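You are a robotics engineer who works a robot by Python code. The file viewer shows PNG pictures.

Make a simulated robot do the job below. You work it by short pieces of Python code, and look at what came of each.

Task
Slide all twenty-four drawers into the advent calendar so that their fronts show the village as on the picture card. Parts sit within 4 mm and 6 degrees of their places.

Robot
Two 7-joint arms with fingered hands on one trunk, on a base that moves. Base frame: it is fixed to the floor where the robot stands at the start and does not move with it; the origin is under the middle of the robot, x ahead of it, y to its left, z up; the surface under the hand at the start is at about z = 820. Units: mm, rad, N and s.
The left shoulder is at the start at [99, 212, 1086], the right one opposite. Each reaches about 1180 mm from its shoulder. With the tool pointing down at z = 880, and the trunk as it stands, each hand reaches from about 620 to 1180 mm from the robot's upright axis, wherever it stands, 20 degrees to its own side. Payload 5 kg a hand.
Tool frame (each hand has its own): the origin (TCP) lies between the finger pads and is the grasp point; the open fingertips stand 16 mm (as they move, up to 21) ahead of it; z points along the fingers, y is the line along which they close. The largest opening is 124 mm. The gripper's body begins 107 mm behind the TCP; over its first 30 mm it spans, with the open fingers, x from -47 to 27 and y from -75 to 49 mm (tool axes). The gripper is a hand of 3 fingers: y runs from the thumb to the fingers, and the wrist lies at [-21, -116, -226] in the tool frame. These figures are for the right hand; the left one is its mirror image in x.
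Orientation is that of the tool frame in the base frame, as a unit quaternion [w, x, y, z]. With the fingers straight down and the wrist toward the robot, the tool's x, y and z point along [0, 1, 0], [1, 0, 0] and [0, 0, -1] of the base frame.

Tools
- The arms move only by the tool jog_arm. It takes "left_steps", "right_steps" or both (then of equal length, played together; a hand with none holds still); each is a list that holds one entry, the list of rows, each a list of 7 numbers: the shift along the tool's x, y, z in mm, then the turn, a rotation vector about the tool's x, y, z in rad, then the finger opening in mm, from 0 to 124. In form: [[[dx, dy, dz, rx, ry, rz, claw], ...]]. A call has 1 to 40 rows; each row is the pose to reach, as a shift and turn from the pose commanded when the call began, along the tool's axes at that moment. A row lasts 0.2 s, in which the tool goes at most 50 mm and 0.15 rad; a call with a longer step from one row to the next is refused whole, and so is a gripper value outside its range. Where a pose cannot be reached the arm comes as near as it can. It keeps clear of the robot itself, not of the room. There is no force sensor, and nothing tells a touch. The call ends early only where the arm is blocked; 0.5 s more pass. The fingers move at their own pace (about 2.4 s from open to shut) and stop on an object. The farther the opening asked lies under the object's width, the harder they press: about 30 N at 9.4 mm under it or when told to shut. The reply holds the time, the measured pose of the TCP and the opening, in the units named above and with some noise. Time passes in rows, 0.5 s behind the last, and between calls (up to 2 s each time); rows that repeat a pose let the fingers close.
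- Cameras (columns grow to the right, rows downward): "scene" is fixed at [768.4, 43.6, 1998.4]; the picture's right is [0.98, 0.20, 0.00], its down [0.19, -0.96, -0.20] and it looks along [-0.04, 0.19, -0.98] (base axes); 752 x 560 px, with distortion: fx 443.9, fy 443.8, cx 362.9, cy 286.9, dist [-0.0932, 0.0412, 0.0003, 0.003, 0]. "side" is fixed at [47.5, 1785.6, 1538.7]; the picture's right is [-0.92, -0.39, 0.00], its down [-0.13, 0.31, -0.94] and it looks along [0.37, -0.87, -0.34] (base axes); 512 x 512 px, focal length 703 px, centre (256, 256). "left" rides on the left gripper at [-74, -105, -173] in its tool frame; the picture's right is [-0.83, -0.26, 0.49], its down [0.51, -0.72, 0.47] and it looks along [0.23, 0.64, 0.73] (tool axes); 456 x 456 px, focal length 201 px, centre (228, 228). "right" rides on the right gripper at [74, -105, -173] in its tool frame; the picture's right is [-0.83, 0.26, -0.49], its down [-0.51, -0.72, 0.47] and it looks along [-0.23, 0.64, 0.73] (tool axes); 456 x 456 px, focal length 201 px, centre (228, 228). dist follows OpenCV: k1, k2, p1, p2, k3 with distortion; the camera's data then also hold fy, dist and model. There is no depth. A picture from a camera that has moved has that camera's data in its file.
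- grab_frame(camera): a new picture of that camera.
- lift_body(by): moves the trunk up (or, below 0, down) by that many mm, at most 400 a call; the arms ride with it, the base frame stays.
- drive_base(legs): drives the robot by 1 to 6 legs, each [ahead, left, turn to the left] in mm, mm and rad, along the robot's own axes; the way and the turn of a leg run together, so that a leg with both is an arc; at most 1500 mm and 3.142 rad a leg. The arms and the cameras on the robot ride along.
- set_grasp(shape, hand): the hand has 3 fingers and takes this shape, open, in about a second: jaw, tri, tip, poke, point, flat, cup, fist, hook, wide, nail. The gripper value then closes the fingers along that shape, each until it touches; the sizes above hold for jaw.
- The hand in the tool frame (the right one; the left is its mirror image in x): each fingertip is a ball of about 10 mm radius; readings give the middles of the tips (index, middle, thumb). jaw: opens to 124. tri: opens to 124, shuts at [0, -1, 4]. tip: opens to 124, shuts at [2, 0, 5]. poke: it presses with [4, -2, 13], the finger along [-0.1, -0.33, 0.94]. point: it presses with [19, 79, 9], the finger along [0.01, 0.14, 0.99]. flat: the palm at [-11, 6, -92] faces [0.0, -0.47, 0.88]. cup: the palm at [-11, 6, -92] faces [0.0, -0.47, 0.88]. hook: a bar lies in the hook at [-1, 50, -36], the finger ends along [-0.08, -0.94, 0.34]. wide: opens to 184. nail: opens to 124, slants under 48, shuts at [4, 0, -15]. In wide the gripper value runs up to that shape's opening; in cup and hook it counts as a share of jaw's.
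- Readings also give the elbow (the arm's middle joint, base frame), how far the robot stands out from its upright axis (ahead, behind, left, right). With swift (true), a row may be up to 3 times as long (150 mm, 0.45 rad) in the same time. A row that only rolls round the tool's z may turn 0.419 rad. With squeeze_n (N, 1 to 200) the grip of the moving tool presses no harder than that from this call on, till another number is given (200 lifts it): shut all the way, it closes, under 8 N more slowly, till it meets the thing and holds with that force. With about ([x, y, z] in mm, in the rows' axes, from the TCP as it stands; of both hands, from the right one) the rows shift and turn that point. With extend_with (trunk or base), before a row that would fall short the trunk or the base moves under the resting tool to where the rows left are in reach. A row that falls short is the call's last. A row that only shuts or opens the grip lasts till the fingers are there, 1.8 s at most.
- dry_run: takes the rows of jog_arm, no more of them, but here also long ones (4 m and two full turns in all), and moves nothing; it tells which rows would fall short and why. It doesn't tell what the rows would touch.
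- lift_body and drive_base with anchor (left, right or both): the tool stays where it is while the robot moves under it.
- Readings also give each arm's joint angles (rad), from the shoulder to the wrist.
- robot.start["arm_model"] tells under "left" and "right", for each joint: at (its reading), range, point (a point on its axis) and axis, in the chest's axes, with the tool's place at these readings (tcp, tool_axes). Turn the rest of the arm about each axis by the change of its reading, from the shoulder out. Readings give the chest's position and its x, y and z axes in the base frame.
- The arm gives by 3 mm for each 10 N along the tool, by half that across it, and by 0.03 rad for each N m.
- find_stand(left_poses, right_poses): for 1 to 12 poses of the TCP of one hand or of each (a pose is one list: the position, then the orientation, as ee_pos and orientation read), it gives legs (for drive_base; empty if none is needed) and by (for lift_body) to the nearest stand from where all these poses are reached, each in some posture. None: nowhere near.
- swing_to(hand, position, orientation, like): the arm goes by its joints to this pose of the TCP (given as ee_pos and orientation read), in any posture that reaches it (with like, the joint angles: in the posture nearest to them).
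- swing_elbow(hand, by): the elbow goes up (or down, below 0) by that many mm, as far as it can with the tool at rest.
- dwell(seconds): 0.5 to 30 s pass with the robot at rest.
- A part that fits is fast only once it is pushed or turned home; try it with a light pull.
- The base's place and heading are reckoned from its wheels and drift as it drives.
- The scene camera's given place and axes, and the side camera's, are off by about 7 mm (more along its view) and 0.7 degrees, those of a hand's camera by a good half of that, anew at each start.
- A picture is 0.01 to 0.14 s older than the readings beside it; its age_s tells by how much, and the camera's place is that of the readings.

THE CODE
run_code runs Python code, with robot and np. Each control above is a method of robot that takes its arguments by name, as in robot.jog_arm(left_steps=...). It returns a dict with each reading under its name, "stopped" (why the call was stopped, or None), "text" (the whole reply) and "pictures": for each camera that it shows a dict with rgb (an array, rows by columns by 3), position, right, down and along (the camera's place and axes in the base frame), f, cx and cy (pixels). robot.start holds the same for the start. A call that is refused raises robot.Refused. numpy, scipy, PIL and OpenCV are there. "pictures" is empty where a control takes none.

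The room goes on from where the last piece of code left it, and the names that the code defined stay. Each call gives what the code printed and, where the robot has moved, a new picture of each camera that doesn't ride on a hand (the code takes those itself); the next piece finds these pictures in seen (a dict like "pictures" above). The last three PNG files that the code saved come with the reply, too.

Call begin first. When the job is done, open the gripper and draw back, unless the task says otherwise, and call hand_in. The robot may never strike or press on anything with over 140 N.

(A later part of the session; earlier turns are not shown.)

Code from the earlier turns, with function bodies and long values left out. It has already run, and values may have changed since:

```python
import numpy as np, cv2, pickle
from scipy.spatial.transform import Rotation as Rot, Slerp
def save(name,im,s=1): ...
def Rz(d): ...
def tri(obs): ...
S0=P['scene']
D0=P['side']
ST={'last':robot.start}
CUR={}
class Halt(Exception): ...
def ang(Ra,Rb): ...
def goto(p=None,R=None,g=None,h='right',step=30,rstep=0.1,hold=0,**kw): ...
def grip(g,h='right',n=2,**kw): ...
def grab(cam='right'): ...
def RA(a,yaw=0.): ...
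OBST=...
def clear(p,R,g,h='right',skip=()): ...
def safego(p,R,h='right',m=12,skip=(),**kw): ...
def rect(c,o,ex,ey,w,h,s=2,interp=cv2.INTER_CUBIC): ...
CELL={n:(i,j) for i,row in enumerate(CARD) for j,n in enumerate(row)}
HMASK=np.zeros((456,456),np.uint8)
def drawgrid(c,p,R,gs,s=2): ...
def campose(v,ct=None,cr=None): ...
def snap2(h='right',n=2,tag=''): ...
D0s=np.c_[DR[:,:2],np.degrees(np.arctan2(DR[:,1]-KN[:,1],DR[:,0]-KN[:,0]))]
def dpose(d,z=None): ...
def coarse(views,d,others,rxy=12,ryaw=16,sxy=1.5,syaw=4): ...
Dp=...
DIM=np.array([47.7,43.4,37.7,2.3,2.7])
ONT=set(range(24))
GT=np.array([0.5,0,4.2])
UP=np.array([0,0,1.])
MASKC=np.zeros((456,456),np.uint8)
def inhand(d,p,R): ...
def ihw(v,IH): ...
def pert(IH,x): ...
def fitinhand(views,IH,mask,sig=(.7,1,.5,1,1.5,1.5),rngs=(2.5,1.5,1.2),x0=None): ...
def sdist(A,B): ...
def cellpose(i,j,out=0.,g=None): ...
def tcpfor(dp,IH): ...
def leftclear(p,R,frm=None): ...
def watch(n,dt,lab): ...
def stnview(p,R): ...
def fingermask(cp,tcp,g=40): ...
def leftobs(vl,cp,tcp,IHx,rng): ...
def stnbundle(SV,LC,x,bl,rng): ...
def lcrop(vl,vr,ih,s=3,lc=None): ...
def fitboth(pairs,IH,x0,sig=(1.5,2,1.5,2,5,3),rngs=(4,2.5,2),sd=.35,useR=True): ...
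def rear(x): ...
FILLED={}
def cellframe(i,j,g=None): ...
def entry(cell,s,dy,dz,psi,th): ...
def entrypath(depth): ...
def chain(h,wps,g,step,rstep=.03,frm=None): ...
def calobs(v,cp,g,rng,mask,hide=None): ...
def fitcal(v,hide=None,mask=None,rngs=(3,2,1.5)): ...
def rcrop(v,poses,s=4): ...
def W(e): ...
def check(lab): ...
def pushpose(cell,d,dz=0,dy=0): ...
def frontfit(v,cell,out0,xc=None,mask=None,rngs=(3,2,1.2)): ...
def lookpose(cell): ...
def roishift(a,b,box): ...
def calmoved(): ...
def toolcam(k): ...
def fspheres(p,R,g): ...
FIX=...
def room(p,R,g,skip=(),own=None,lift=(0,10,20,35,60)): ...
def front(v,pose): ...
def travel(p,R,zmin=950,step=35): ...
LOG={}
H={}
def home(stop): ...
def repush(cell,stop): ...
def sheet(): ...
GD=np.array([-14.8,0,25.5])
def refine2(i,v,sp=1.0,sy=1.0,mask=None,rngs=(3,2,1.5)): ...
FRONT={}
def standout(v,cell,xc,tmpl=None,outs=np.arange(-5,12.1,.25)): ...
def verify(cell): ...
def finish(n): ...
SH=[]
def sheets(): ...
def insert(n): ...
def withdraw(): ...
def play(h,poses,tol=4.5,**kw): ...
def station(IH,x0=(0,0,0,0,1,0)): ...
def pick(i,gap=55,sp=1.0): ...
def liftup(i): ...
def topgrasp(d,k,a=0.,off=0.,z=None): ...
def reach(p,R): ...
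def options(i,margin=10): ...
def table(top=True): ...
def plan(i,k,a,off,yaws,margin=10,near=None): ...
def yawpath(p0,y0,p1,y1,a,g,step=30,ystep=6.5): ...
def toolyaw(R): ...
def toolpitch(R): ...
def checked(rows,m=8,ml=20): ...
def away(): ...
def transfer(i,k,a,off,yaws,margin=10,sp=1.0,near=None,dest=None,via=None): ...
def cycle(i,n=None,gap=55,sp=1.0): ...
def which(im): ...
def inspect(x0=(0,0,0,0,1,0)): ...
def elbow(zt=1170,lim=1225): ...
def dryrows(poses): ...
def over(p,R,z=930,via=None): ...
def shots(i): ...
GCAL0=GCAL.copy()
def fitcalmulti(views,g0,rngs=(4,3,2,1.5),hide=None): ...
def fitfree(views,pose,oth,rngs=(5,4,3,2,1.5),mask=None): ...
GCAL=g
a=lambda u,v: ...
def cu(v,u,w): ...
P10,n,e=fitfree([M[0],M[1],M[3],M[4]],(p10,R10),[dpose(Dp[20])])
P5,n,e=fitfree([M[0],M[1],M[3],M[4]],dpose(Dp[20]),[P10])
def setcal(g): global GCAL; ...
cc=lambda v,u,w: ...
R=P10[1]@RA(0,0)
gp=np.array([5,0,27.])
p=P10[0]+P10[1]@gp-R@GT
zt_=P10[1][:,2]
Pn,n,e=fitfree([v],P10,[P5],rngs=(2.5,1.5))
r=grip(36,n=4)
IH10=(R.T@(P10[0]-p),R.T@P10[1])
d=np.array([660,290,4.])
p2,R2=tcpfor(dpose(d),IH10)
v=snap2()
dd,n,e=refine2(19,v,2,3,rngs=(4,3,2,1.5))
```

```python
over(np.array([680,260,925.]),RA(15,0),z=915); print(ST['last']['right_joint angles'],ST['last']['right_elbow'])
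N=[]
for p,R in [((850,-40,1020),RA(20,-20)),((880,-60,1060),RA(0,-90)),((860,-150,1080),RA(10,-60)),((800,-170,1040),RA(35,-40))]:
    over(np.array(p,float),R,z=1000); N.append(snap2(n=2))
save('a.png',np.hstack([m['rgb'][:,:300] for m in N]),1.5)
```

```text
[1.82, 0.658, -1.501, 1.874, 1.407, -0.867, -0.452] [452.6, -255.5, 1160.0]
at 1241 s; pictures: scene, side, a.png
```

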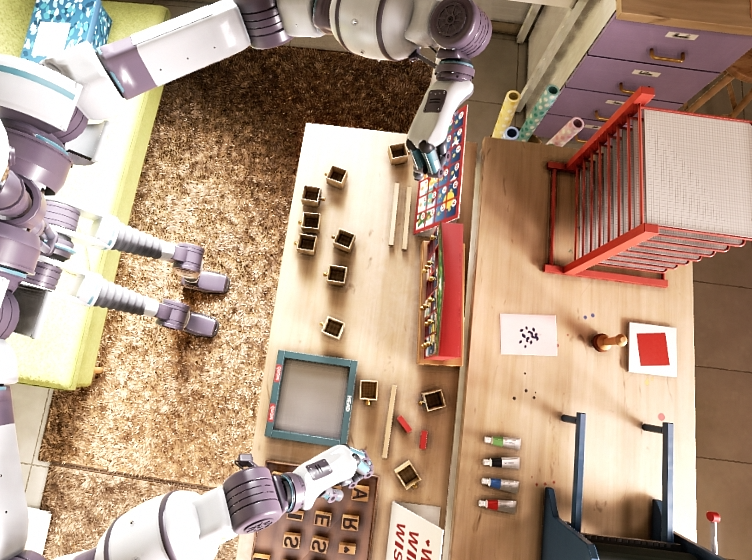

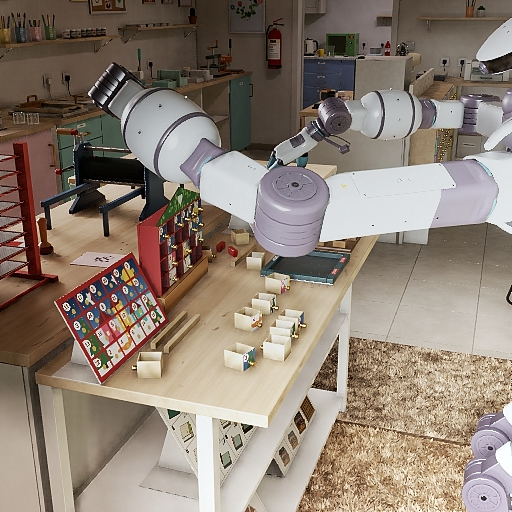

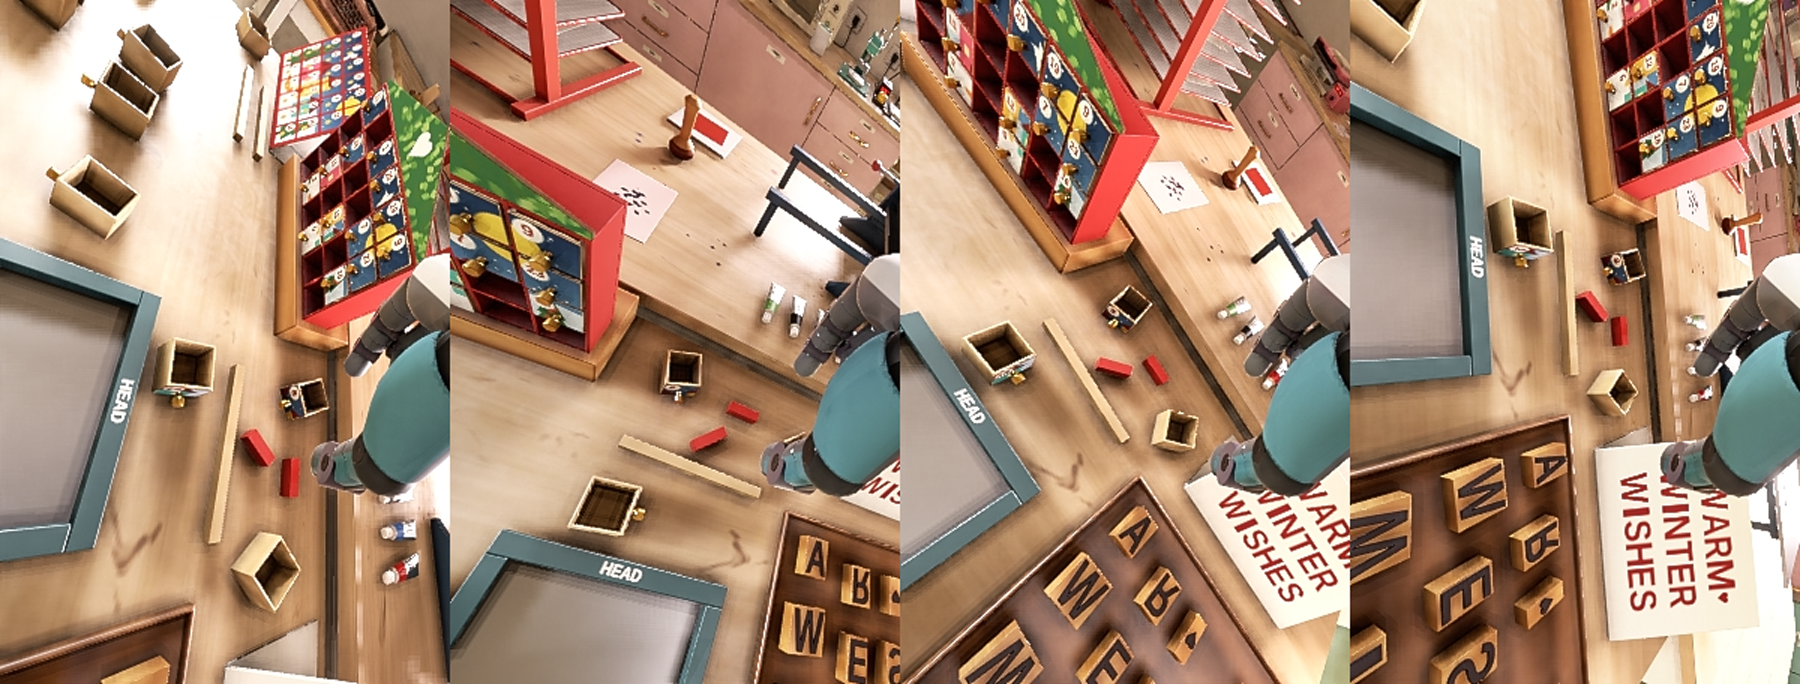

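```python
k15=lambda k,u,v:(N[k],np.array([(u-450*k)/1.5,v/1.5])); Rc=Rz(GCAL[3]); loc=lambda p:(Rc.T@(p-GCAL[:3]))
for nm,o in (('pl FRb',[k15(1,596,381),k15(2,1063,273),k15(0,276,337)]),('pl BRt',[k15(1,639,296),k15(2,1133,237)]),('pl BRb',[k15(1,632,320),k15(2,1130,255),k15(0,334,351)]),
   ('paper',[k15(1,677,193),k15(2,1208,203)]),('paper2',[k15(1,645,243),k15(2,1162,213)]),('sign BL',[k15(3,1594,448),k15(2,1186,486),k15(0,226,666)]),('sign BR',[k15(3,1609,640),k15(2,1281,629)]),
   ('block1',[k15(0,257,446),k15(1,708,438),k15(2,1114,367)]),('block2',[k15(0,290,476),k15(1,742,409),k15(2,1156,368)]),('strip a',[k15(0,238,366),k15(1,624,440),k15(2,1050,320)]),('strip b',[k15(0,215,541),k15(1,760,490),k15(2,1124,438)]),
   ('cal TRB',[k15(1,627,205),k15(2,1158,135)])):
    p,e=tri(o); print(nm,p.round(1),loc(p).round(1),np.round(e,1))
print('sign top',tri([(S0,np.array([440,507])),(D0,np.array([228,181]))]),tri([(D0,np.array([254,168])),k15(3,1760,627)]))
for i in (21,22,23):
    if i==23: Dp[23]=D0s[23]+np.array([13,0,0])
    d,s=coarse(N,Dp[i],[],ryaw=20); P_,n,e=fitfree(N,dpose(d),[],rngs=(3,2,1.5)); eu=Rot.from_matrix(P_[1]).as_euler('ZYX',degrees=True); print(i,d,P_[0],eu,n,e); Dp[i]=np.r_[P_[0][:2],eu[0]]
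# top view maps on two heights
save('a.png',np.hstack([rect(N[2],(880,180,820),(1,0,0),(0,-1,0),180,440,2),rect(N[1],(880,180,820),(1,0,0),(0,-1,0),180,440,2),rect(N[2],(880,180,900),(1,0,0),(0,-1,0),180,440,2),rect(N[1],(880,180,900),(1,0,0),(0,-1,0),180,440,2)]))
```

```text
pl FRb [913.3 100.6 823.9] [  -9.1 -162.8 -133.9] [0.7 0.5 0.9]
pl BRt [1020.6  119.8  867.2] [  99.8 -157.7  -90.6] [0.6 0.5]
pl BRb [1003.8  104.1  850.8] [  81.1 -171.1 -107. ] [5.8 3.4 1.5]
paper [1271.9  198.6  847.4] [ 359.3 -112.3 -110.4] [0.6 0.5]
paper2 [1112.3  166.2  860.9] [ 196.7 -123.7  -96.9] [0.6 0.5]
sign BL [ 913.8 -245.4  822.8] [ -53.6 -505.9 -135. ] [1.2 0.2 1.8]
sign BR [ 930.3 -494.6  824.1] [ -69.6 -755.2 -133.7] [0.8 0.7]
block1 [907.3 -51.3 829.2] [ -34.7 -312.6 -128.5] [0.2 0.4 0.5]
block2 [967.4 -79.5 823.5] [  21.2 -348.4 -134.3] [1.1 0.6 1.1]
strip a [863.8  36.5 830.2] [ -66.5 -220.  -127.6] [0.6 0.7 0.5]
strip b [ 874.  -142.6  831.3] [ -79.7 -398.9 -126.5] [1.6 1.4 2.1]
cal TRB [ 966.4  119.5 1049. ] [  46.  -151.    91.2] [0.1 0.1]
sign top (array([ 980.67, -195.55, 1005.35]), [0.9382020662475903, 0.623455567900478]) (array([1008.5 , -475.37,  995.83]), [2.49279907708168, 4.906670619019913])
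Traceback (most recent call last):
  File "code65", line 11, in <module>
    d,s=coarse(N,Dp[i],[],ryaw=20); P_,n,e=fitfree(N,dpose(d),[],rngs=(3,2,1.5)); eu=Rot.from_matrix(P_[1]).as_euler('ZYX',degrees=True); print(i,d,P_[0],eu,n,e); Dp[i]=np.r_[P_[0][:2],eu[0]]
        ~~~~~~^^^^^^^^^^^^^^^^^^^^
ValueError: too many values to unpack (expected 4)
at 1241 s; pictures: none, as the robot has not moved
```

```python
src=open('lib5.py').read(); a_=src.index('def coarse'); b_=src.index('def drawbox'); exec(src[a_:b_].replace('D,W,H,t=DIM','D,W,H,t=DIM[:4]'))
for i in (21,22,23):
    if i==23: Dp[23]=D0s[23]+np.array([13,0,0])
    d,s=coarse(N,Dp[i],[],ryaw=20); P_,n,e=fitfree(N,dpose(d),[],rngs=(3,2,1.5)); eu=Rot.from_matrix(P_[1]).as_euler('ZYX',degrees=True); print(i,d,P_[0],eu,n,e); Dp[i]=np.r_[P_[0][:2],eu[0]]
def grid(v,z):
    o=GCAL[:3]+Rc@np.array([-30,-120,0]); o[2]=z; im=rect(v,o,Rc[:,0],-Rc[:,1],150,120,3).copy()
    for x in range(0,151,10):
        for y in range(0,121,10): cv2.circle(im,(x*3,y*3),2 if (x==30 or y==40) else 1,(0,255,255),-1)
    return im
save('a.png',np.vstack([np.hstack([grid(v,z) for v in (N[0],N[1],N[2],N[3])]) for z in (870,820)]))
```

```text
21 [800.35  13.52  94.68] [800.87  12.   819.29] [99.25  1.   -0.18] 413 0.43
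22 [964.12  21.33  23.54] [967.35  19.99 817.16] [25.41  0.5   0.05] 363 0.37
23 [ 939.05 -169.51  128.35] [ 934.28 -172.69  820.92] [134.91   2.07   0.45] 312 0.38
at 1241 s; pictures: a.png
```

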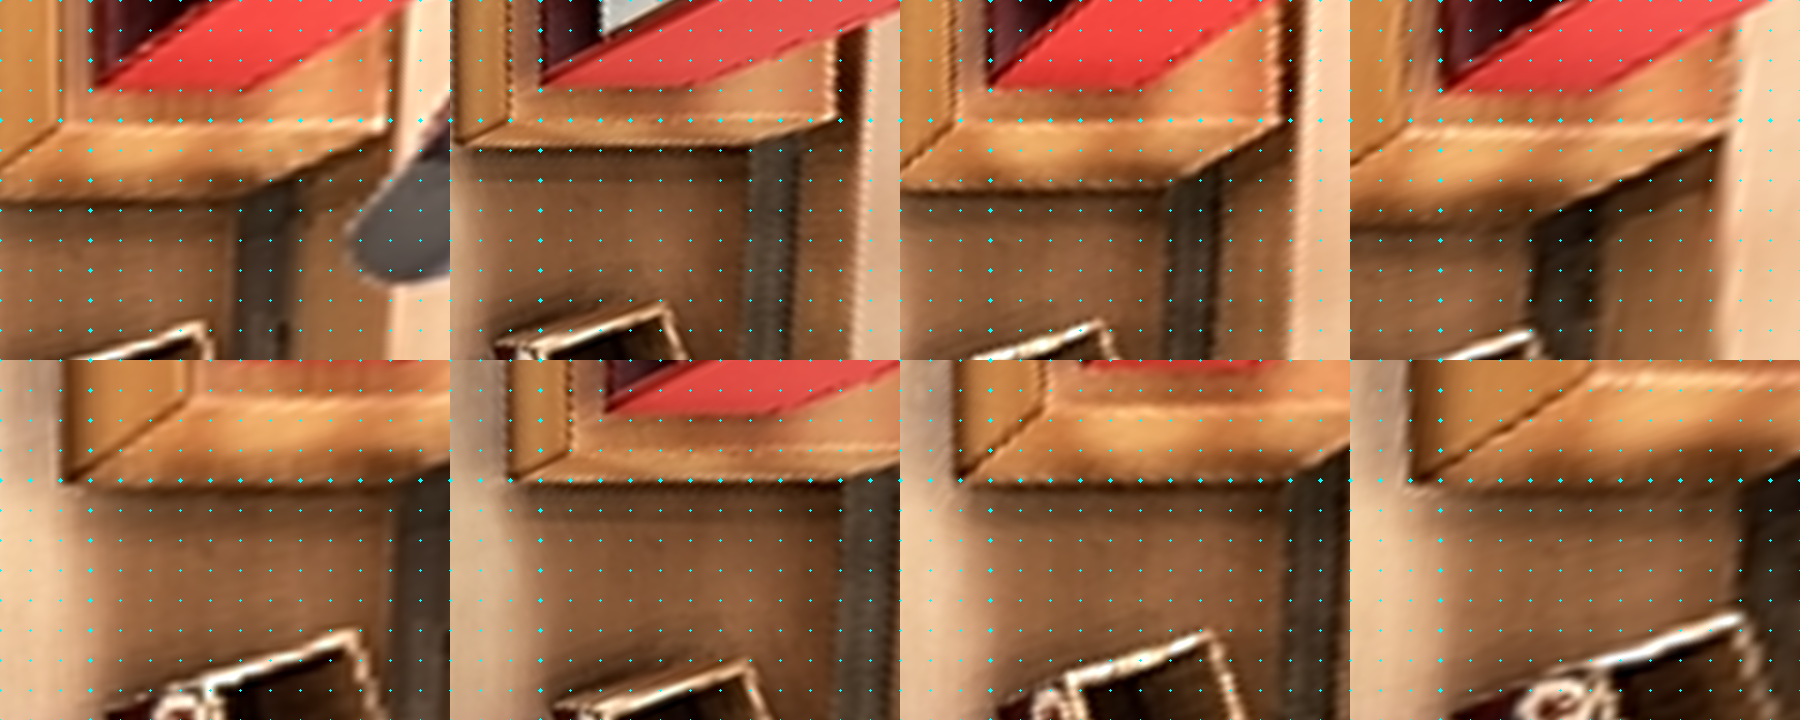

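```python
lib28 = r'''
def setcal(g):
    global GCAL; GCAL=g; R=Rz(g[3]); c=g[:3]
    FIX['cal']=(c+R@np.array([19.5,0,0]),R,(32.5,149,88)); FIX['plinth']=(np.r_[(c+R@np.array([44,0,0]))[:2],845],R,(53,160,25)); FIX['gable']=(np.r_[(c+R@np.array([2.5,0,0]))[:2],1065],R,(4,110,35))
    OBST['cal']=(c+R@np.array([20,0,-4]),R,(33,152,95)); OBST['gable']=(FIX['gable'][0],R,(6,110,35))
FIX['sign']=((975,-350,912),Rz(4),(55,150,95)); OBST['sign']=((975,-350,912),Rz(4),(55,150,95)); FIX['table2']=((1345,150,760),Rz(4.2),(308,900,100))
'''
open('lib28.py','w').write(lib28); exec(lib28); setcal(GCAL)
Rc=Rz(GCAL[3]); Rp=RA(-38,-90+6); IX=np.array([0.5,60.5,4.5])
def backpose(x,y,z=893):
    w=GCAL[:3]+Rc@np.array([x,y,0]); w[2]=z; return w-Rp@IX
p=backpose(70,-140); print(p,reach(p,Rp),[room(backpose(70,y,z),Rp,100,lift=(0,)) for y,z in ((-140,893),(-160,915),(-200,960))],clear(p,Rp,100))
over(backpose(70,-215,985),Rp,z=1010); r=grip(100); print(r['right_fingertips'],r['right_joint angles'],r['right_elbow'])
goto(backpose(70,-168,915),Rp,step=15); goto(p,Rp,step=6); v=snap2(); print(v['tcp'][0]-p,v['q'])
s=grab('scene')['rgb']; save('a.png',np.hstack([cv2.resize(v['rgb'][120:340,130:350],(560,560),interpolation=cv2.INTER_CUBIC),cv2.resize(s[310:410,390:490],(560,560),interpolation=cv2.INTER_CUBIC)]))
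```

```text
[928.91 124.01 896.24] True [(7.8, 'cal'), (10.6, 'cal'), (43.4, 'cal')] {'table': 62, 'drawers': 21, 'cal': 1, 'gable': 66, 'card': 316, 'sign': 103, 'rack': 242}
[[-0.5, 59.0, 4.8], [-13.1, -4.1, -57.2], [-0.2, -61.4, 4.1]] [1.761, 0.731, -1.285, 1.234, 1.705, -0.761, 0.443] [428.9, -288.5, 1151.8]
[-0.51  0.39 -0.74] [1.695, 0.648, -1.365, 1.239, 1.602, -0.614, 0.541]
at 1250 s; pictures: scene, side, a.png
```

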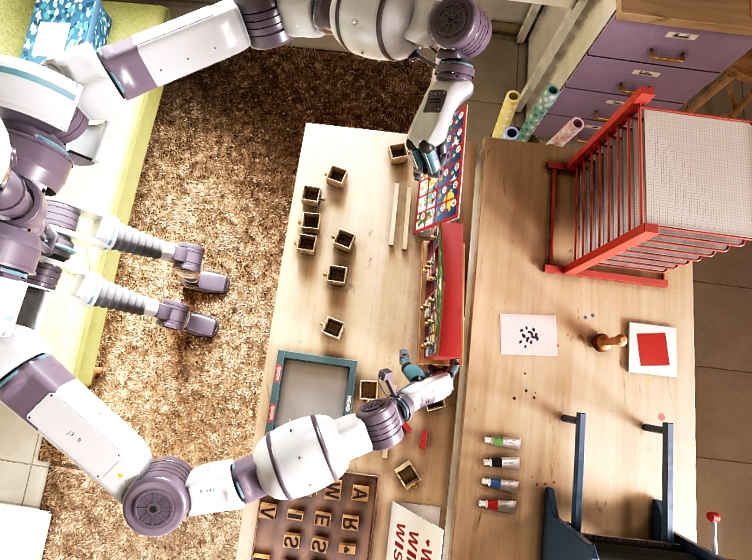

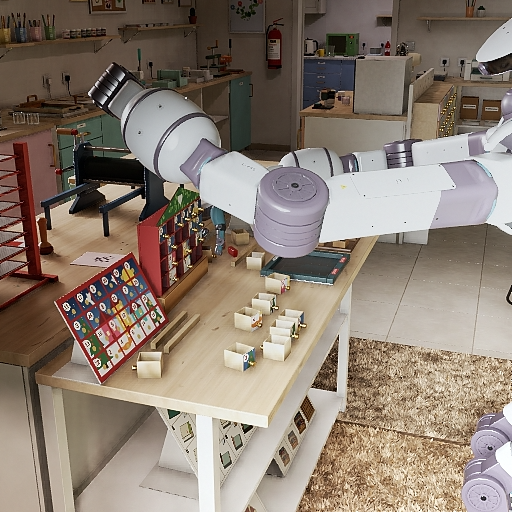

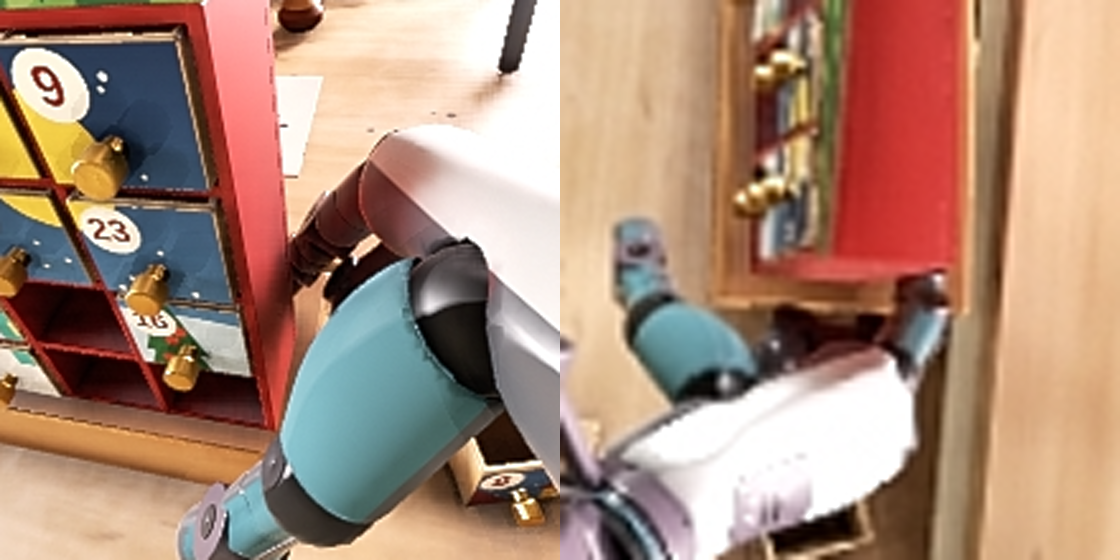

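```python
G1=GCAL.copy()
def endshift(g):  # how far the two ends are behind their first place
    R0_=Rz(GCAL0[3]); return [ (R0_.T@((g[:3]+Rz(g[3])@np.array([0,y,0]))-(GCAL0[:3]+R0_@np.array([0,y,0]))))[:2].round(1) for y in (140,-140)]
def guess(s):
    g=G1.copy(); g[0]-=s*10.5/18.6; g[1]+=s*1.3/18.6; g[3]-=s*3.35/18.6; return g
def bestfit(vs,cands):
    out=[fitcalmulti(vs,guess(s),rngs=(4,3,2,1.5)) for s in cands]; return min(out,key=lambda o:o[2]-sum(o[1])*.001)
g,n,e=bestfit([v],[0]); print('before',endshift(g),n,e,calmoved())
goto(backpose(64,-140),Rp,step=3); goto(backpose(51,-140.3),Rp,step=1.2); v=snap2(); g,n,e=bestfit([v],[5,8,11]); print('step 1',endshift(g),n,e,v['tips'][0],v['tcp'][0]-v['cmd'][0])
im=drawgrid(v,*campose(v),[g],2); save('a.png',im[100:700,0:600])
```

```text
before [array([ 0.2, -2.2]), array([18.2, -1.6])] [220] 0.19 (array([19.3 , -3.04], dtype=float32), array([ 2.28, -0.52], dtype=float32))
step 1 [array([0.9, 0.3]), array([5. , 0.3])] [235] 0.23 [-1.  59.9  4.6] [ 0.19 -0.54 -0.34]
at 1256 s; pictures: scene, side, a.png
```

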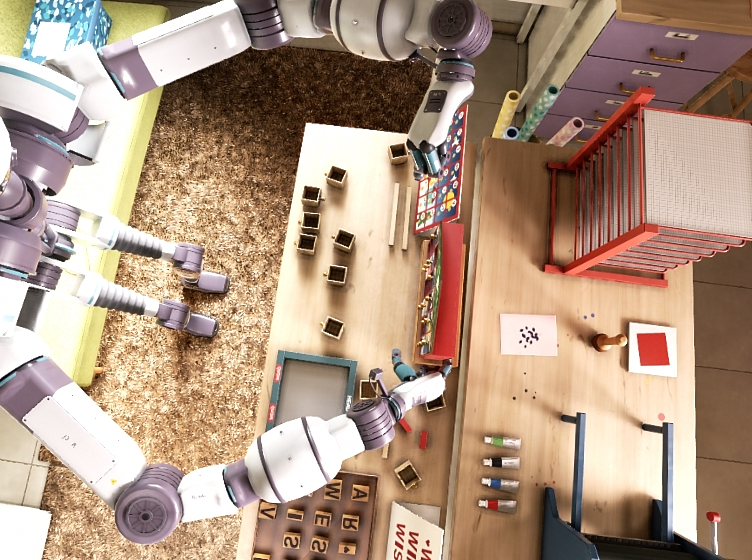

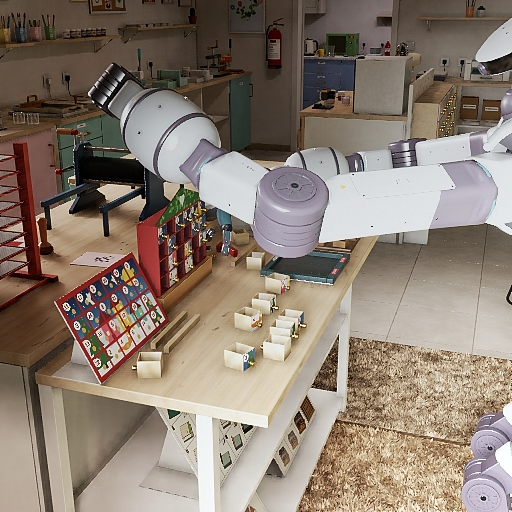

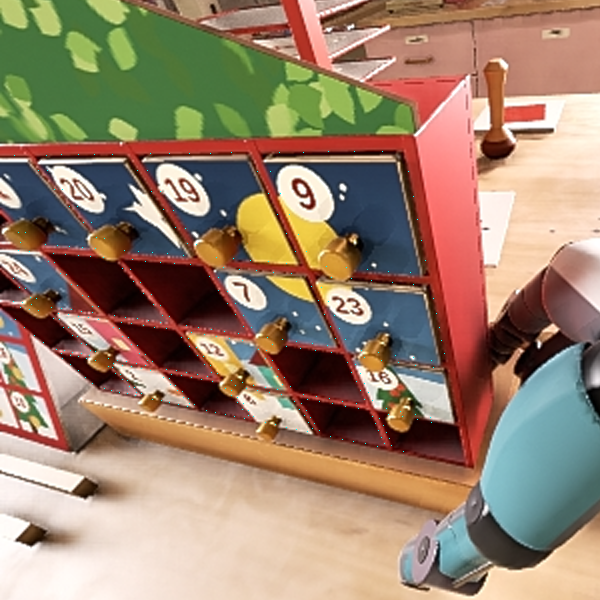

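```python
goto(backpose(46.3,-140.5),Rp,step=1.2); v=snap2(); g,n,e=bestfit([v],[17,18.6]); print('step 2',endshift(g),n,e); vside=v
goto(backpose(54,-140.5),Rp,step=3); goto(backpose(54,-170,917),Rp,step=8); goto(backpose(54,-215,985),Rp,step=20); grip(52)
setcal(GCAL0.copy()); over(np.array([800,120,1020.]),RA(45,-5),z=1000); M=[snap2(n=2)]
for p,R in [((800,250,1060),RA(65,-25)),((810,260,1020),RA(45,4)),((820,150,960),RA(45,4))]:
    safego(np.array(p,float),R); M.append(snap2(n=2))
g,n,e=fitcalmulti(M,g); print(g,g-GCAL0,endshift(g),n,e,calmoved(),ST['last']['right_joint angles'])
for v in M: print(fitcalmulti([v],g,rngs=(2,1.5))[0][:4])
```

```text
step 2 [array([1., 1.]), array([-0.1,  1. ])] [235] 0.23
Traceback (most recent call last):
  File "code69", line 4, in <module>
    setcal(GCAL0.copy()); over(np.array([800,120,1020.]),RA(45,-5),z=1000); M=[snap2(n=2)]
                          ~~~~^^^^^^^^^^^^^^^^^^^^^^^^^^^^^^^^^^^^^^^^^^^^
Halt: path [ 878.97   73.42 1007.14] {'cal': -3, 'gable': 40, 'card': 339, 'sign': 209, 'rack': 314} left 324
at 1265 s; pictures: scene, side
```

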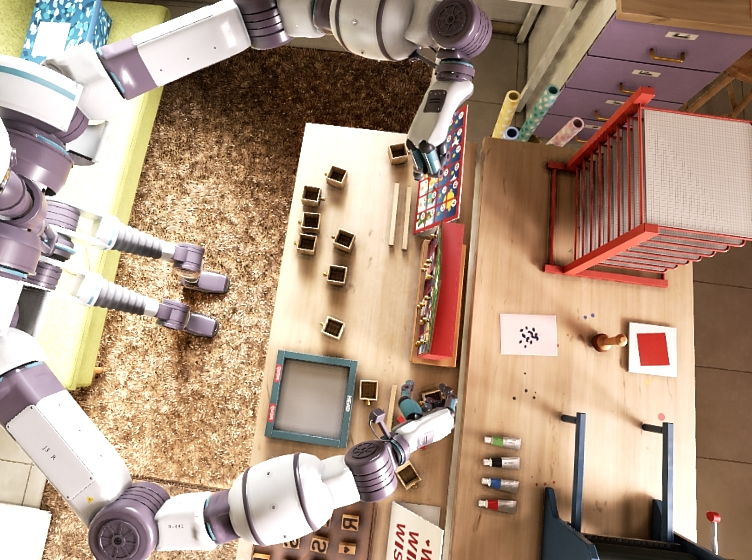

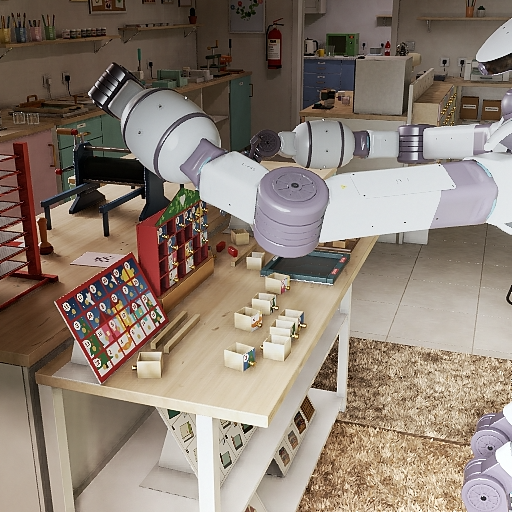

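```python
over(np.array([800,120,1020.]),RA(45,-5),z=1000,via=np.array([780,20,1010.])); M=[snap2(n=2)]
for p,R in [((800,250,1060),RA(65,-25)),((810,260,1020),RA(45,4)),((820,150,960),RA(45,4))]:
    safego(np.array(p,float),R); M.append(snap2(n=2))
g,n,e=fitcalmulti(M,g); print(g,g-GCAL0,endshift(g),n,e,calmoved(),ST['last']['right_joint angles'])
for v in M: print(fitcalmulti([v],g,rngs=(2,1.5))[0][:4])
```

```text
[893.54 265.73 958.24   3.9    0.     0.    49.05  43.02   4.52   4.67] [ 2.9   1.26 -0.59 -0.23  0.    0.    0.    0.    0.    0.  ] [array([3.5, 1. ]), array([2.4, 1.1])] [160, 411, 269, 52] 0.19 (array([ 1.9 , -0.39], dtype=float32), array([ 3.3 , -0.65], dtype=float32)) [1.899, 0.822, -1.607, 1.791, 1.283, -0.494, -0.836]
[893.07 264.33 958.33   3.74]
[893.98 266.17 959.18   3.93]
[892.51 265.78 957.74   3.64]
[892.92 265.71 958.13   4.56]
at 1279 s; pictures: scene, side
```

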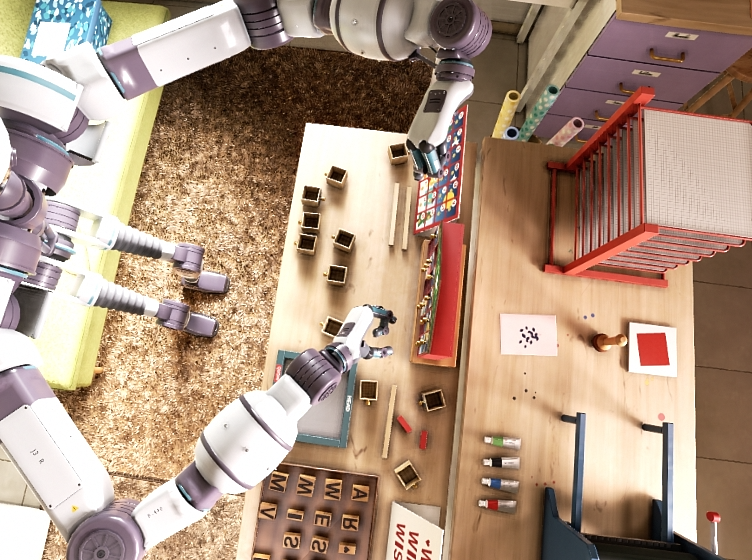

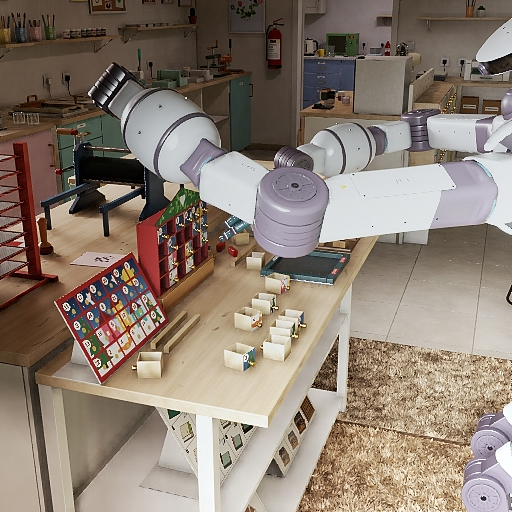

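```python
g=GCAL0.copy(); g[:4]+=np.array([2.7,1.1,-0.33,-0.25]); setcal(g)
lib29 = r'''
def sgrab(n=2): return np.mean([grab('scene')['rgb'].astype(np.float32) for k in range(n)],0)
def calshift(ref,s=None):
    s=sgrab() if s is None else s; a=roishift(ref,s,(438,335,466,372)); b=roishift(ref,s,(447,218,470,250)); return a,b
def absorb(a,b):
    """take a small shift of the calendar, seen from above, into its pose"""
    T=np.array([[.98,.195],[.199,-.96]]); a,b=T@a,T@b; g=GCAL.copy(); g[:2]+=(a+b)/2; g[3]+=np.degrees((a[0]-b[0])/295); setcal(g); print('  calendar pose updated',g[:4])
def insert(n,dy=0,dz=0):
    cell=CELL[n]; assert cell not in FILLED; IHx=H['IHx']; H['n']=n
    back=GD[0]+DIM[0]/2-H['x'][0]; depth=DIM[0]-back-16.5; H['depth']=depth; corr=np.zeros(3); Rc=Rz(GCAL[3])
    E0,E1,E2,E3,E4,E5,E6=(-14,2.2,2.1,6,-7),(3,2.2,2.1,6,-7),(3,.1,-.2,6,-7),(3.3,.15,-.15,.8,-1),(6.5,.7,.3,.3,-.5),(12,.8,.4,0,0),(depth,.8,.4,0,0)
    def W(e):
        p,R=tcpfor(entry(cell,*e),IHx); return p+corr,R
    p,R=W(E0); assert leftclear(np.array([725,420,1090.]),RA(45,20))>20
    safego(np.array([725,420,1090.]),RA(45,20),step=25); safego(p+np.array([-40,0,30]),R,step=25); safego(p,R,step=12)
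    out=[]; ref=sgrab(); H['ref']=ref
    def check(lab):
        v=snap2(n=2); b=fitinhand([v],IHx,MASKC); c=fitcal(v,[ihw(v,pert(IHx,b[0]))]); H['v']=v; sa,sb=calshift(ref); mv=max(sa[0],sb[0]); c0=c[0] if c[1]>=60 else np.zeros(6)
        yc=-(cell[1]-2.5)*49; lag=c0[0]-np.radians(c0[3])*yc-b[0][0]
        out.append('%s lag %.1f turn %.1f %.1f cal %.1f %.1f (%d) moved %.1f'%(lab,lag,b[0][4],b[0][5],c0[1],c0[2],c[1],mv)); return lag,b[0],c0,mv
    try:
        l0,b0,c,mv=check('pre')
        if np.abs(c[1:3]).max()>2 or np.abs(rear(b0)[1:]).max()>2.6: raise Halt('off before entry')
        corr=Rc@np.array([0,.4*c[1]-.15*rear(b0)[1]+dy,.3*c[2]-.15*rear(b0)[2]+dz])
        w3=W((-3,)+E0[1:]); rows=chain('right',[w3],35,4)
        for a,e,st in ((w3,E1,1.5),(W(E1),E2,1),(W(E2),E3,1),(W(E3),E4,1)): rows+=chain('right',[W(e)],35,st,.02,frm=a)+[W(e)+(35,)]
        play('right',rows)
        for lab,nx,lim in (('6',E5,2.7),('12',E6,3.2),('deep',None,4)):
            l,b,c,mv=check(lab)
            if l>lim or abs(b[4])>4.5 or b[4]-b0[4]<-3.5 or abs(b[5])>3.8 or mv>.7:
                goto(CUR['right'][0]-Rc[:,0]*3,step=2); raise Halt('may be caught at '+lab)
            if nx: play('right',chain('right',[W(nx)],35,1.2 if lab=='6' else 2,.012))
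    finally: print('  '+' | '.join(out))
def finish(n,**kw):
    FRONT[n]=H['front']; insert(n,**kw); o=home(26.3); LOG[n]=o; SH.append(sheet()); a,b=calshift(H['ref'])
    if max(np.abs(a).max(),np.abs(b).max())>.6: raise Halt('calendar moved %s %s'%(a,b))
    if abs(o)>2.6: raise Halt('not flush')
    return o
'''
open('lib29.py','w').write(lib29); exec(lib29)
try:
    cycle(19)
finally: sheets(); print(ST['last']['right_joint angles'],ST['last']['right_elbow'])
```

```text
pick 19 room (14.4, 'table') refine [ 0.5  2.1 -0.1  1. ] 0.16 gap 40.2
  in hand [-2.  -1.  -1.1  0.   0.3 -0.4] (59, 0.14, 46, 0.23) looks like [(0.93, 10), (0.61, 20)]
  pre lag -0.4 turn -0.1 1.0 cal 0.0 0.0 (3) moved 0.0 | 6 lag -0.6 turn -0.3 -0.9 cal 0.0 0.0 (10) moved 0.0 | 12 lag -0.5 turn -0.6 -0.9 cal 0.0 0.0 (13) moved 0.0 | deep lag -0.6 turn 0.5 -1.1 cal 0.0 0.0 (20) moved 0.0
  stands out (-1.0, 0, 0.92) cal [-2.1 -1.5 -0.5 -0.3] 74
calendar shift (array([ 1.98, -0.39], dtype=float32), array([ 3.33, -0.71], dtype=float32)) done 14
[1.81, 0.773, -1.414, 1.635, 1.52, -0.689, -1.07] [421.5, -300.8, 1162.7]
at 1330 s; pictures: scene, side, a.png
```

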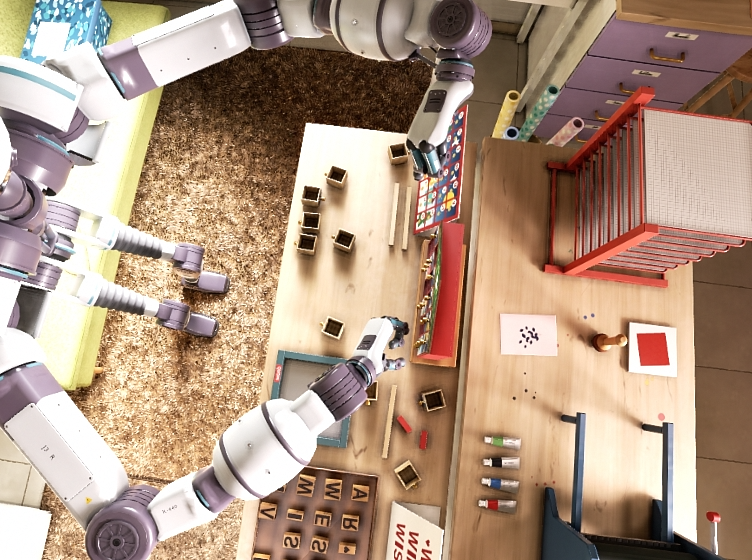

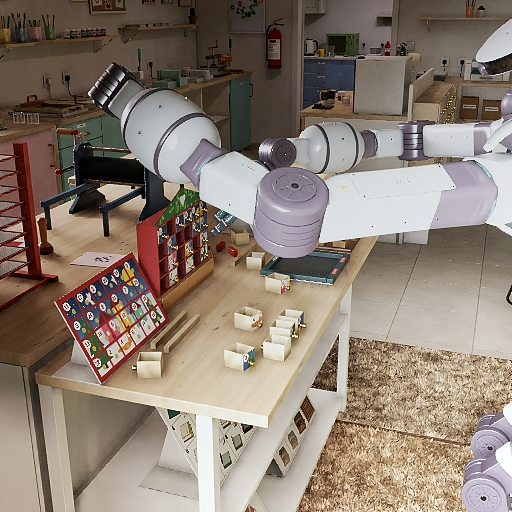

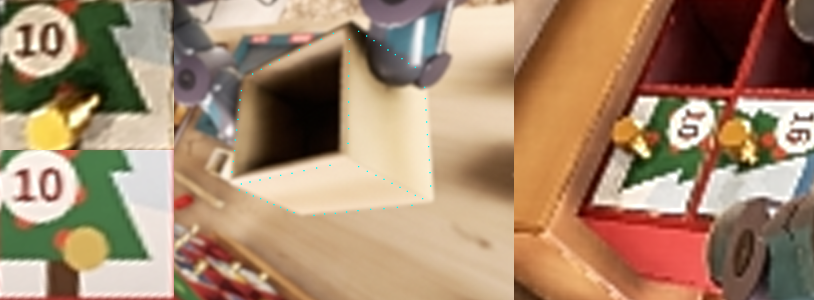

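```python
try:
    cycle(20); cycle(15)
finally: sheets(); print(ST['last']['right_joint angles'],ST['last']['right_elbow'])
table()
```

```text
pick 20 room (14.4, 'table') refine [-0.3 -0.1 -0.1 -0.7] 0.16 gap 37.4
  in hand [-0.8 -1.1 -0.3  0.6  0.2 -0.6] (59, 0.15, 43, 0.2) looks like [(0.96, 5), (0.67, 8)]
  pre lag -1.0 turn -0.5 -0.2 cal -0.5 -1.3 (127) moved -0.0 | 6 lag -0.7 turn -0.8 -0.2 cal 0.2 -0.5 (127) moved -0.0 | 12 lag 0.2 turn -0.9 0.1 cal 0.3 -0.5 (129) moved -0.0 | deep lag -0.7 turn -0.4 0.2 cal 0.5 -0.7 (143) moved 0.0
  stands out (-0.25, -0.8, 0.91) cal [-1.   0.3 -0.3 -0.1] 232
pick 15 room (13.9, 9) refine [ 0.1 -0.4 -0.3 -0.1] 0.14 gap 37.6
  in hand [-0.  -1.  -0.6  1.   0.8  0.2] (61, 0.16, 40, 0.19) looks like [(0.94, 4), (0.46, 2)]
  pre lag -0.5 turn -0.8 -0.6 cal -0.0 -0.8 (69) moved 0.0 | 6 lag -1.4 turn -0.1 -0.1 cal 0.5 -0.7 (64) moved -0.0 | 12 lag -1.2 turn 0.1 -0.1 cal 0.8 -0.8 (63) moved 0.0 | deep lag -0.3 turn 0.4 -0.2 cal 0.3 -0.6 (64) moved 0.0
  stands out (0.0, -0.8, 0.83) cal [-0.2  0.  -1.5 -0. ] 160
calendar shift (array([ 1.94, -0.47], dtype=float32), array([ 3.37, -0.71], dtype=float32)) done 16
[1.766, 0.541, -1.365, 1.611, 1.243, -0.754, -0.792] [476.6, -207.5, 1136.0]
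2 None [ 758.  673. -156.]  (-12.6, 'card') [(1, -66, 0, 0, (2.1, 2), True, 22), (2, 24, 0, 0, (17.0, 'table'), False, 51)]
3 3 [601. 568.  -9.]  (-3.8, 5) [(-1, -99, 0, 0, (3.8, 3), True, 21), (0, -9, 0, 0, (15.0, 5), True, 124)]
5 None [ 544.  498. -179.]  (-7.1, 3) [(1, -89, 0, 0, (2.1, 5), True, 54), (2, 1, 0, 0, (4.4, 7), True, 179)]
7 22 [562. 421.   6.]  (-13.9, 9) [(-1, -84, 0, 0, (3.8, 7), True, 127)]
9 21 [564. 359.   2.]  (-12.1, 7) [(-1, -88, 0, 0, (3.8, 9), True, 171)]
21 None [801.  12.  99.]  (-11.0, 'sign') [(-2, -81, 0, 0, (3.5, 'frame'), True, 372), (-1, 9, 0, 0, (3.8, 21), True, 407)]
22 8 [967.  20.  25.]  (-19.6, 'sign') [(-1, -65, 0, 0, (3.8, 22), True, 366), (0, 25, 0, 0, (17.0, 'table'), False, 415)]
23 None [ 934. -173.  135.]  (-71.7, 'sign') [(-2, -45, 30, -8, (3.0, 'sign'), True, 510)]
at 1431 s; pictures: scene, side, a.png
```

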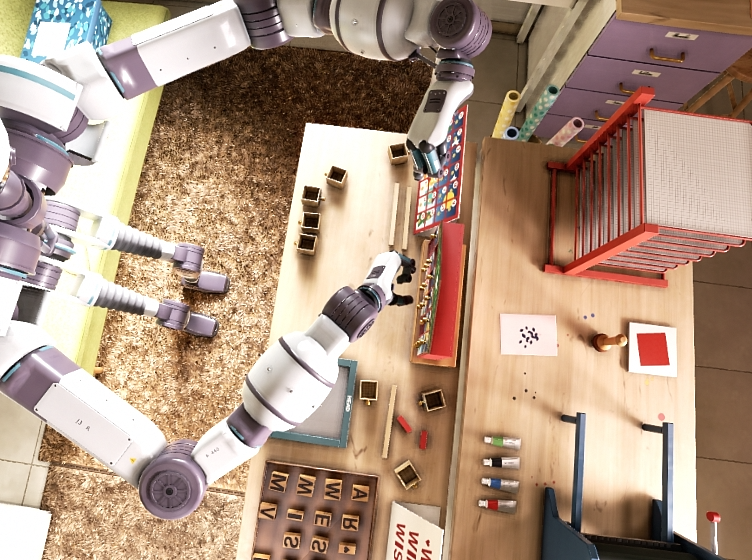

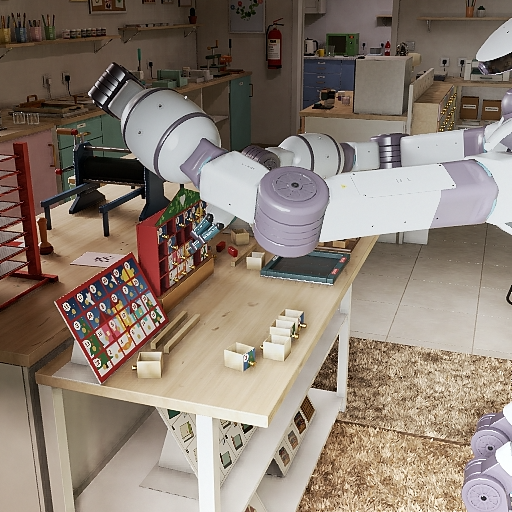

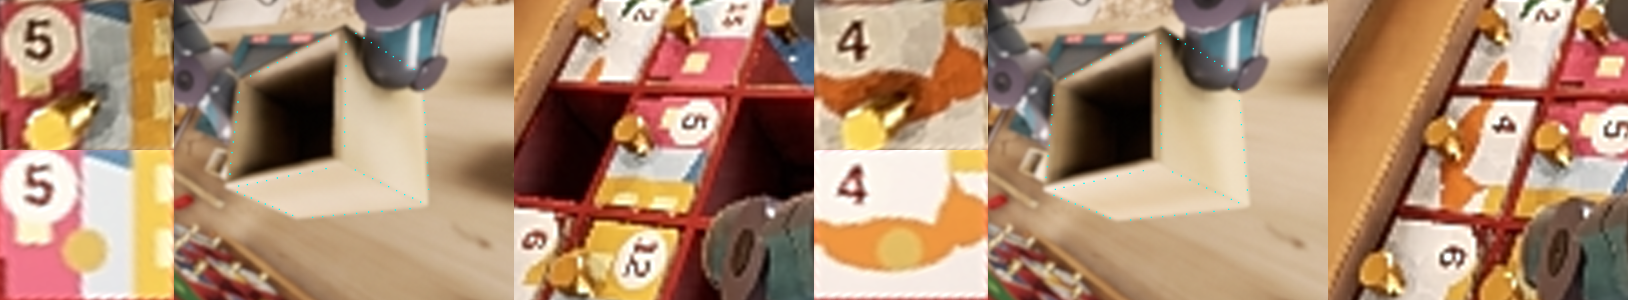

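```python
try:
    transfer(7,-1,0,0,[4],near=np.array([690,260]))
    cycle(7); cycle(9)
finally: sheets(); print(ST['last']['right_joint angles'],ST['last']['right_elbow'])
```

```text
move 7 room (19.5, 'table') refine [-1.3  0.2  0.3 -0.4] 0.16 gap 42.3 to [680. 250.   4.]
  set down [ 0.   0.   0.3 -0. ] 53 0.16
pick 7 room (14.4, 'table') refine [-0.2  0.3 -1.  -0.2] 0.19 gap 36.4
  in hand [-0.8 -2.4 -0.1  0.8  0.9  0.7] (54, 0.15, 44, 0.19) looks like [(0.94, 22), (0.6, 23)]
  pre lag -0.3 turn -1.4 -1.1 cal 0.0 0.0 (56) moved 0.0 | 6 lag -0.7 turn -1.2 -0.7 cal 0.0 0.0 (50) moved 0.0 | 12 lag -0.6 turn -1.0 -1.4 cal 0.0 0.0 (46) moved 0.0 | deep lag -0.5 turn -0.6 -1.0 cal 0.0 0.0 (47) moved 0.0
  stands out (-0.25, -0.8, 0.94) cal [-1.6  1.8 -1.8 -0.3] 140
pick 9 room (14.4, 'table') refine [ 0.6  0.4 -0.5  0.6] 0.19 gap 38.2
  in hand [-0.8 -1.2 -1.5  0.3  0.3 -0.2] (58, 0.22, 46, 0.31) looks like [(0.96, 21), (0.74, 11)]
  pre lag -0.9 turn -0.3 -0.6 cal -0.3 -0.7 (195) moved -0.0 | 6 lag -2.2 turn 0.7 -0.5 cal 0.0 -0.9 (209) moved 0.0 | 12 lag -1.1 turn 1.4 -0.6 cal 0.3 -0.8 (211) moved 0.0 | deep lag -1.7 turn 0.6 1.5 cal 0.0 -0.8 (213) moved 0.0
  stands out (-0.25, -0.8, 0.86) cal [-1.7  0.  -0.5 -0.3] 254
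calendar shift (array([ 1.86, -0.42], dtype=float32), array([ 3.35, -0.71], dtype=float32)) done 18
[1.871, 0.623, -1.337, 1.642, 1.398, -0.826, -0.86] [465.7, -244.2, 1183.6]
at 1560 s; pictures: scene, side, a.png
```

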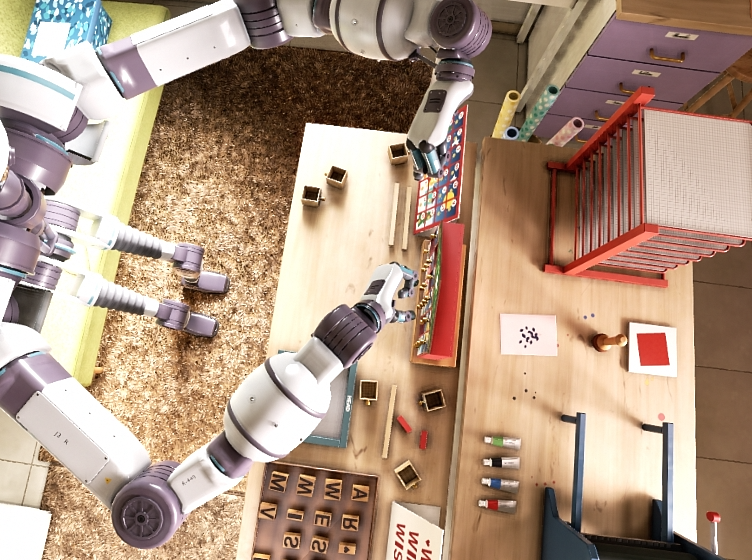

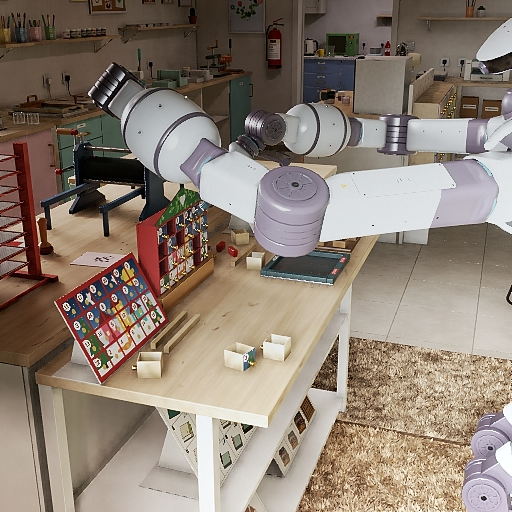

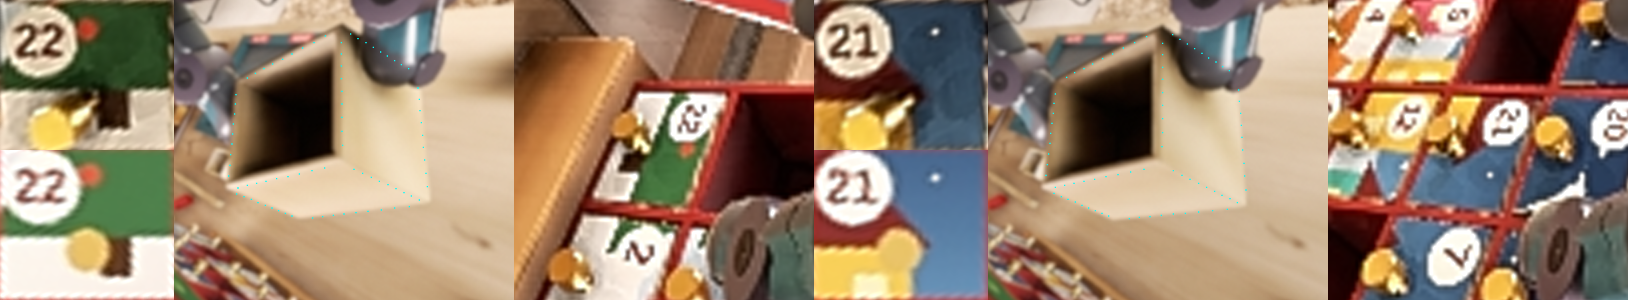

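```python
try:
    transfer(5,2,0,0,[25,30],near=np.array([620,220]),sp=1.3)
    cycle(5); cycle(3)
finally: sheets(); print(ST['last']['right_joint angles'],ST['last']['right_elbow'])
```

```text
move 5 room (17.0, 'table') refine [-2.   1.2 -0.5  0.1] 0.17 gap 39.8 to [620. 210.  25.]
  set down [-1.6  0.5 -0.3 -0.3] 53 0.15
pick 5 room (14.4, 'table') refine [ 1.2 -1.   0.6  0.1] 0.11 gap 38.1
calendar shift (array([ 1.91, -0.4 ], dtype=float32), array([ 3.58, -0.82], dtype=float32)) done 18
[2.279, 0.415, -1.799, 1.805, -1.578, 0.435, 2.337] [505.6, -150.9, 1335.8]
Traceback (most recent call last):
  File "code74", line 4, in <module>
    cycle(5); cycle(3)
    ~~~~~^^^
Halt: wrist flipped [2.279, 0.415, -1.799, 1.805, -1.578, 0.435, 2.337]
at 1613 s; pictures: scene, side
```

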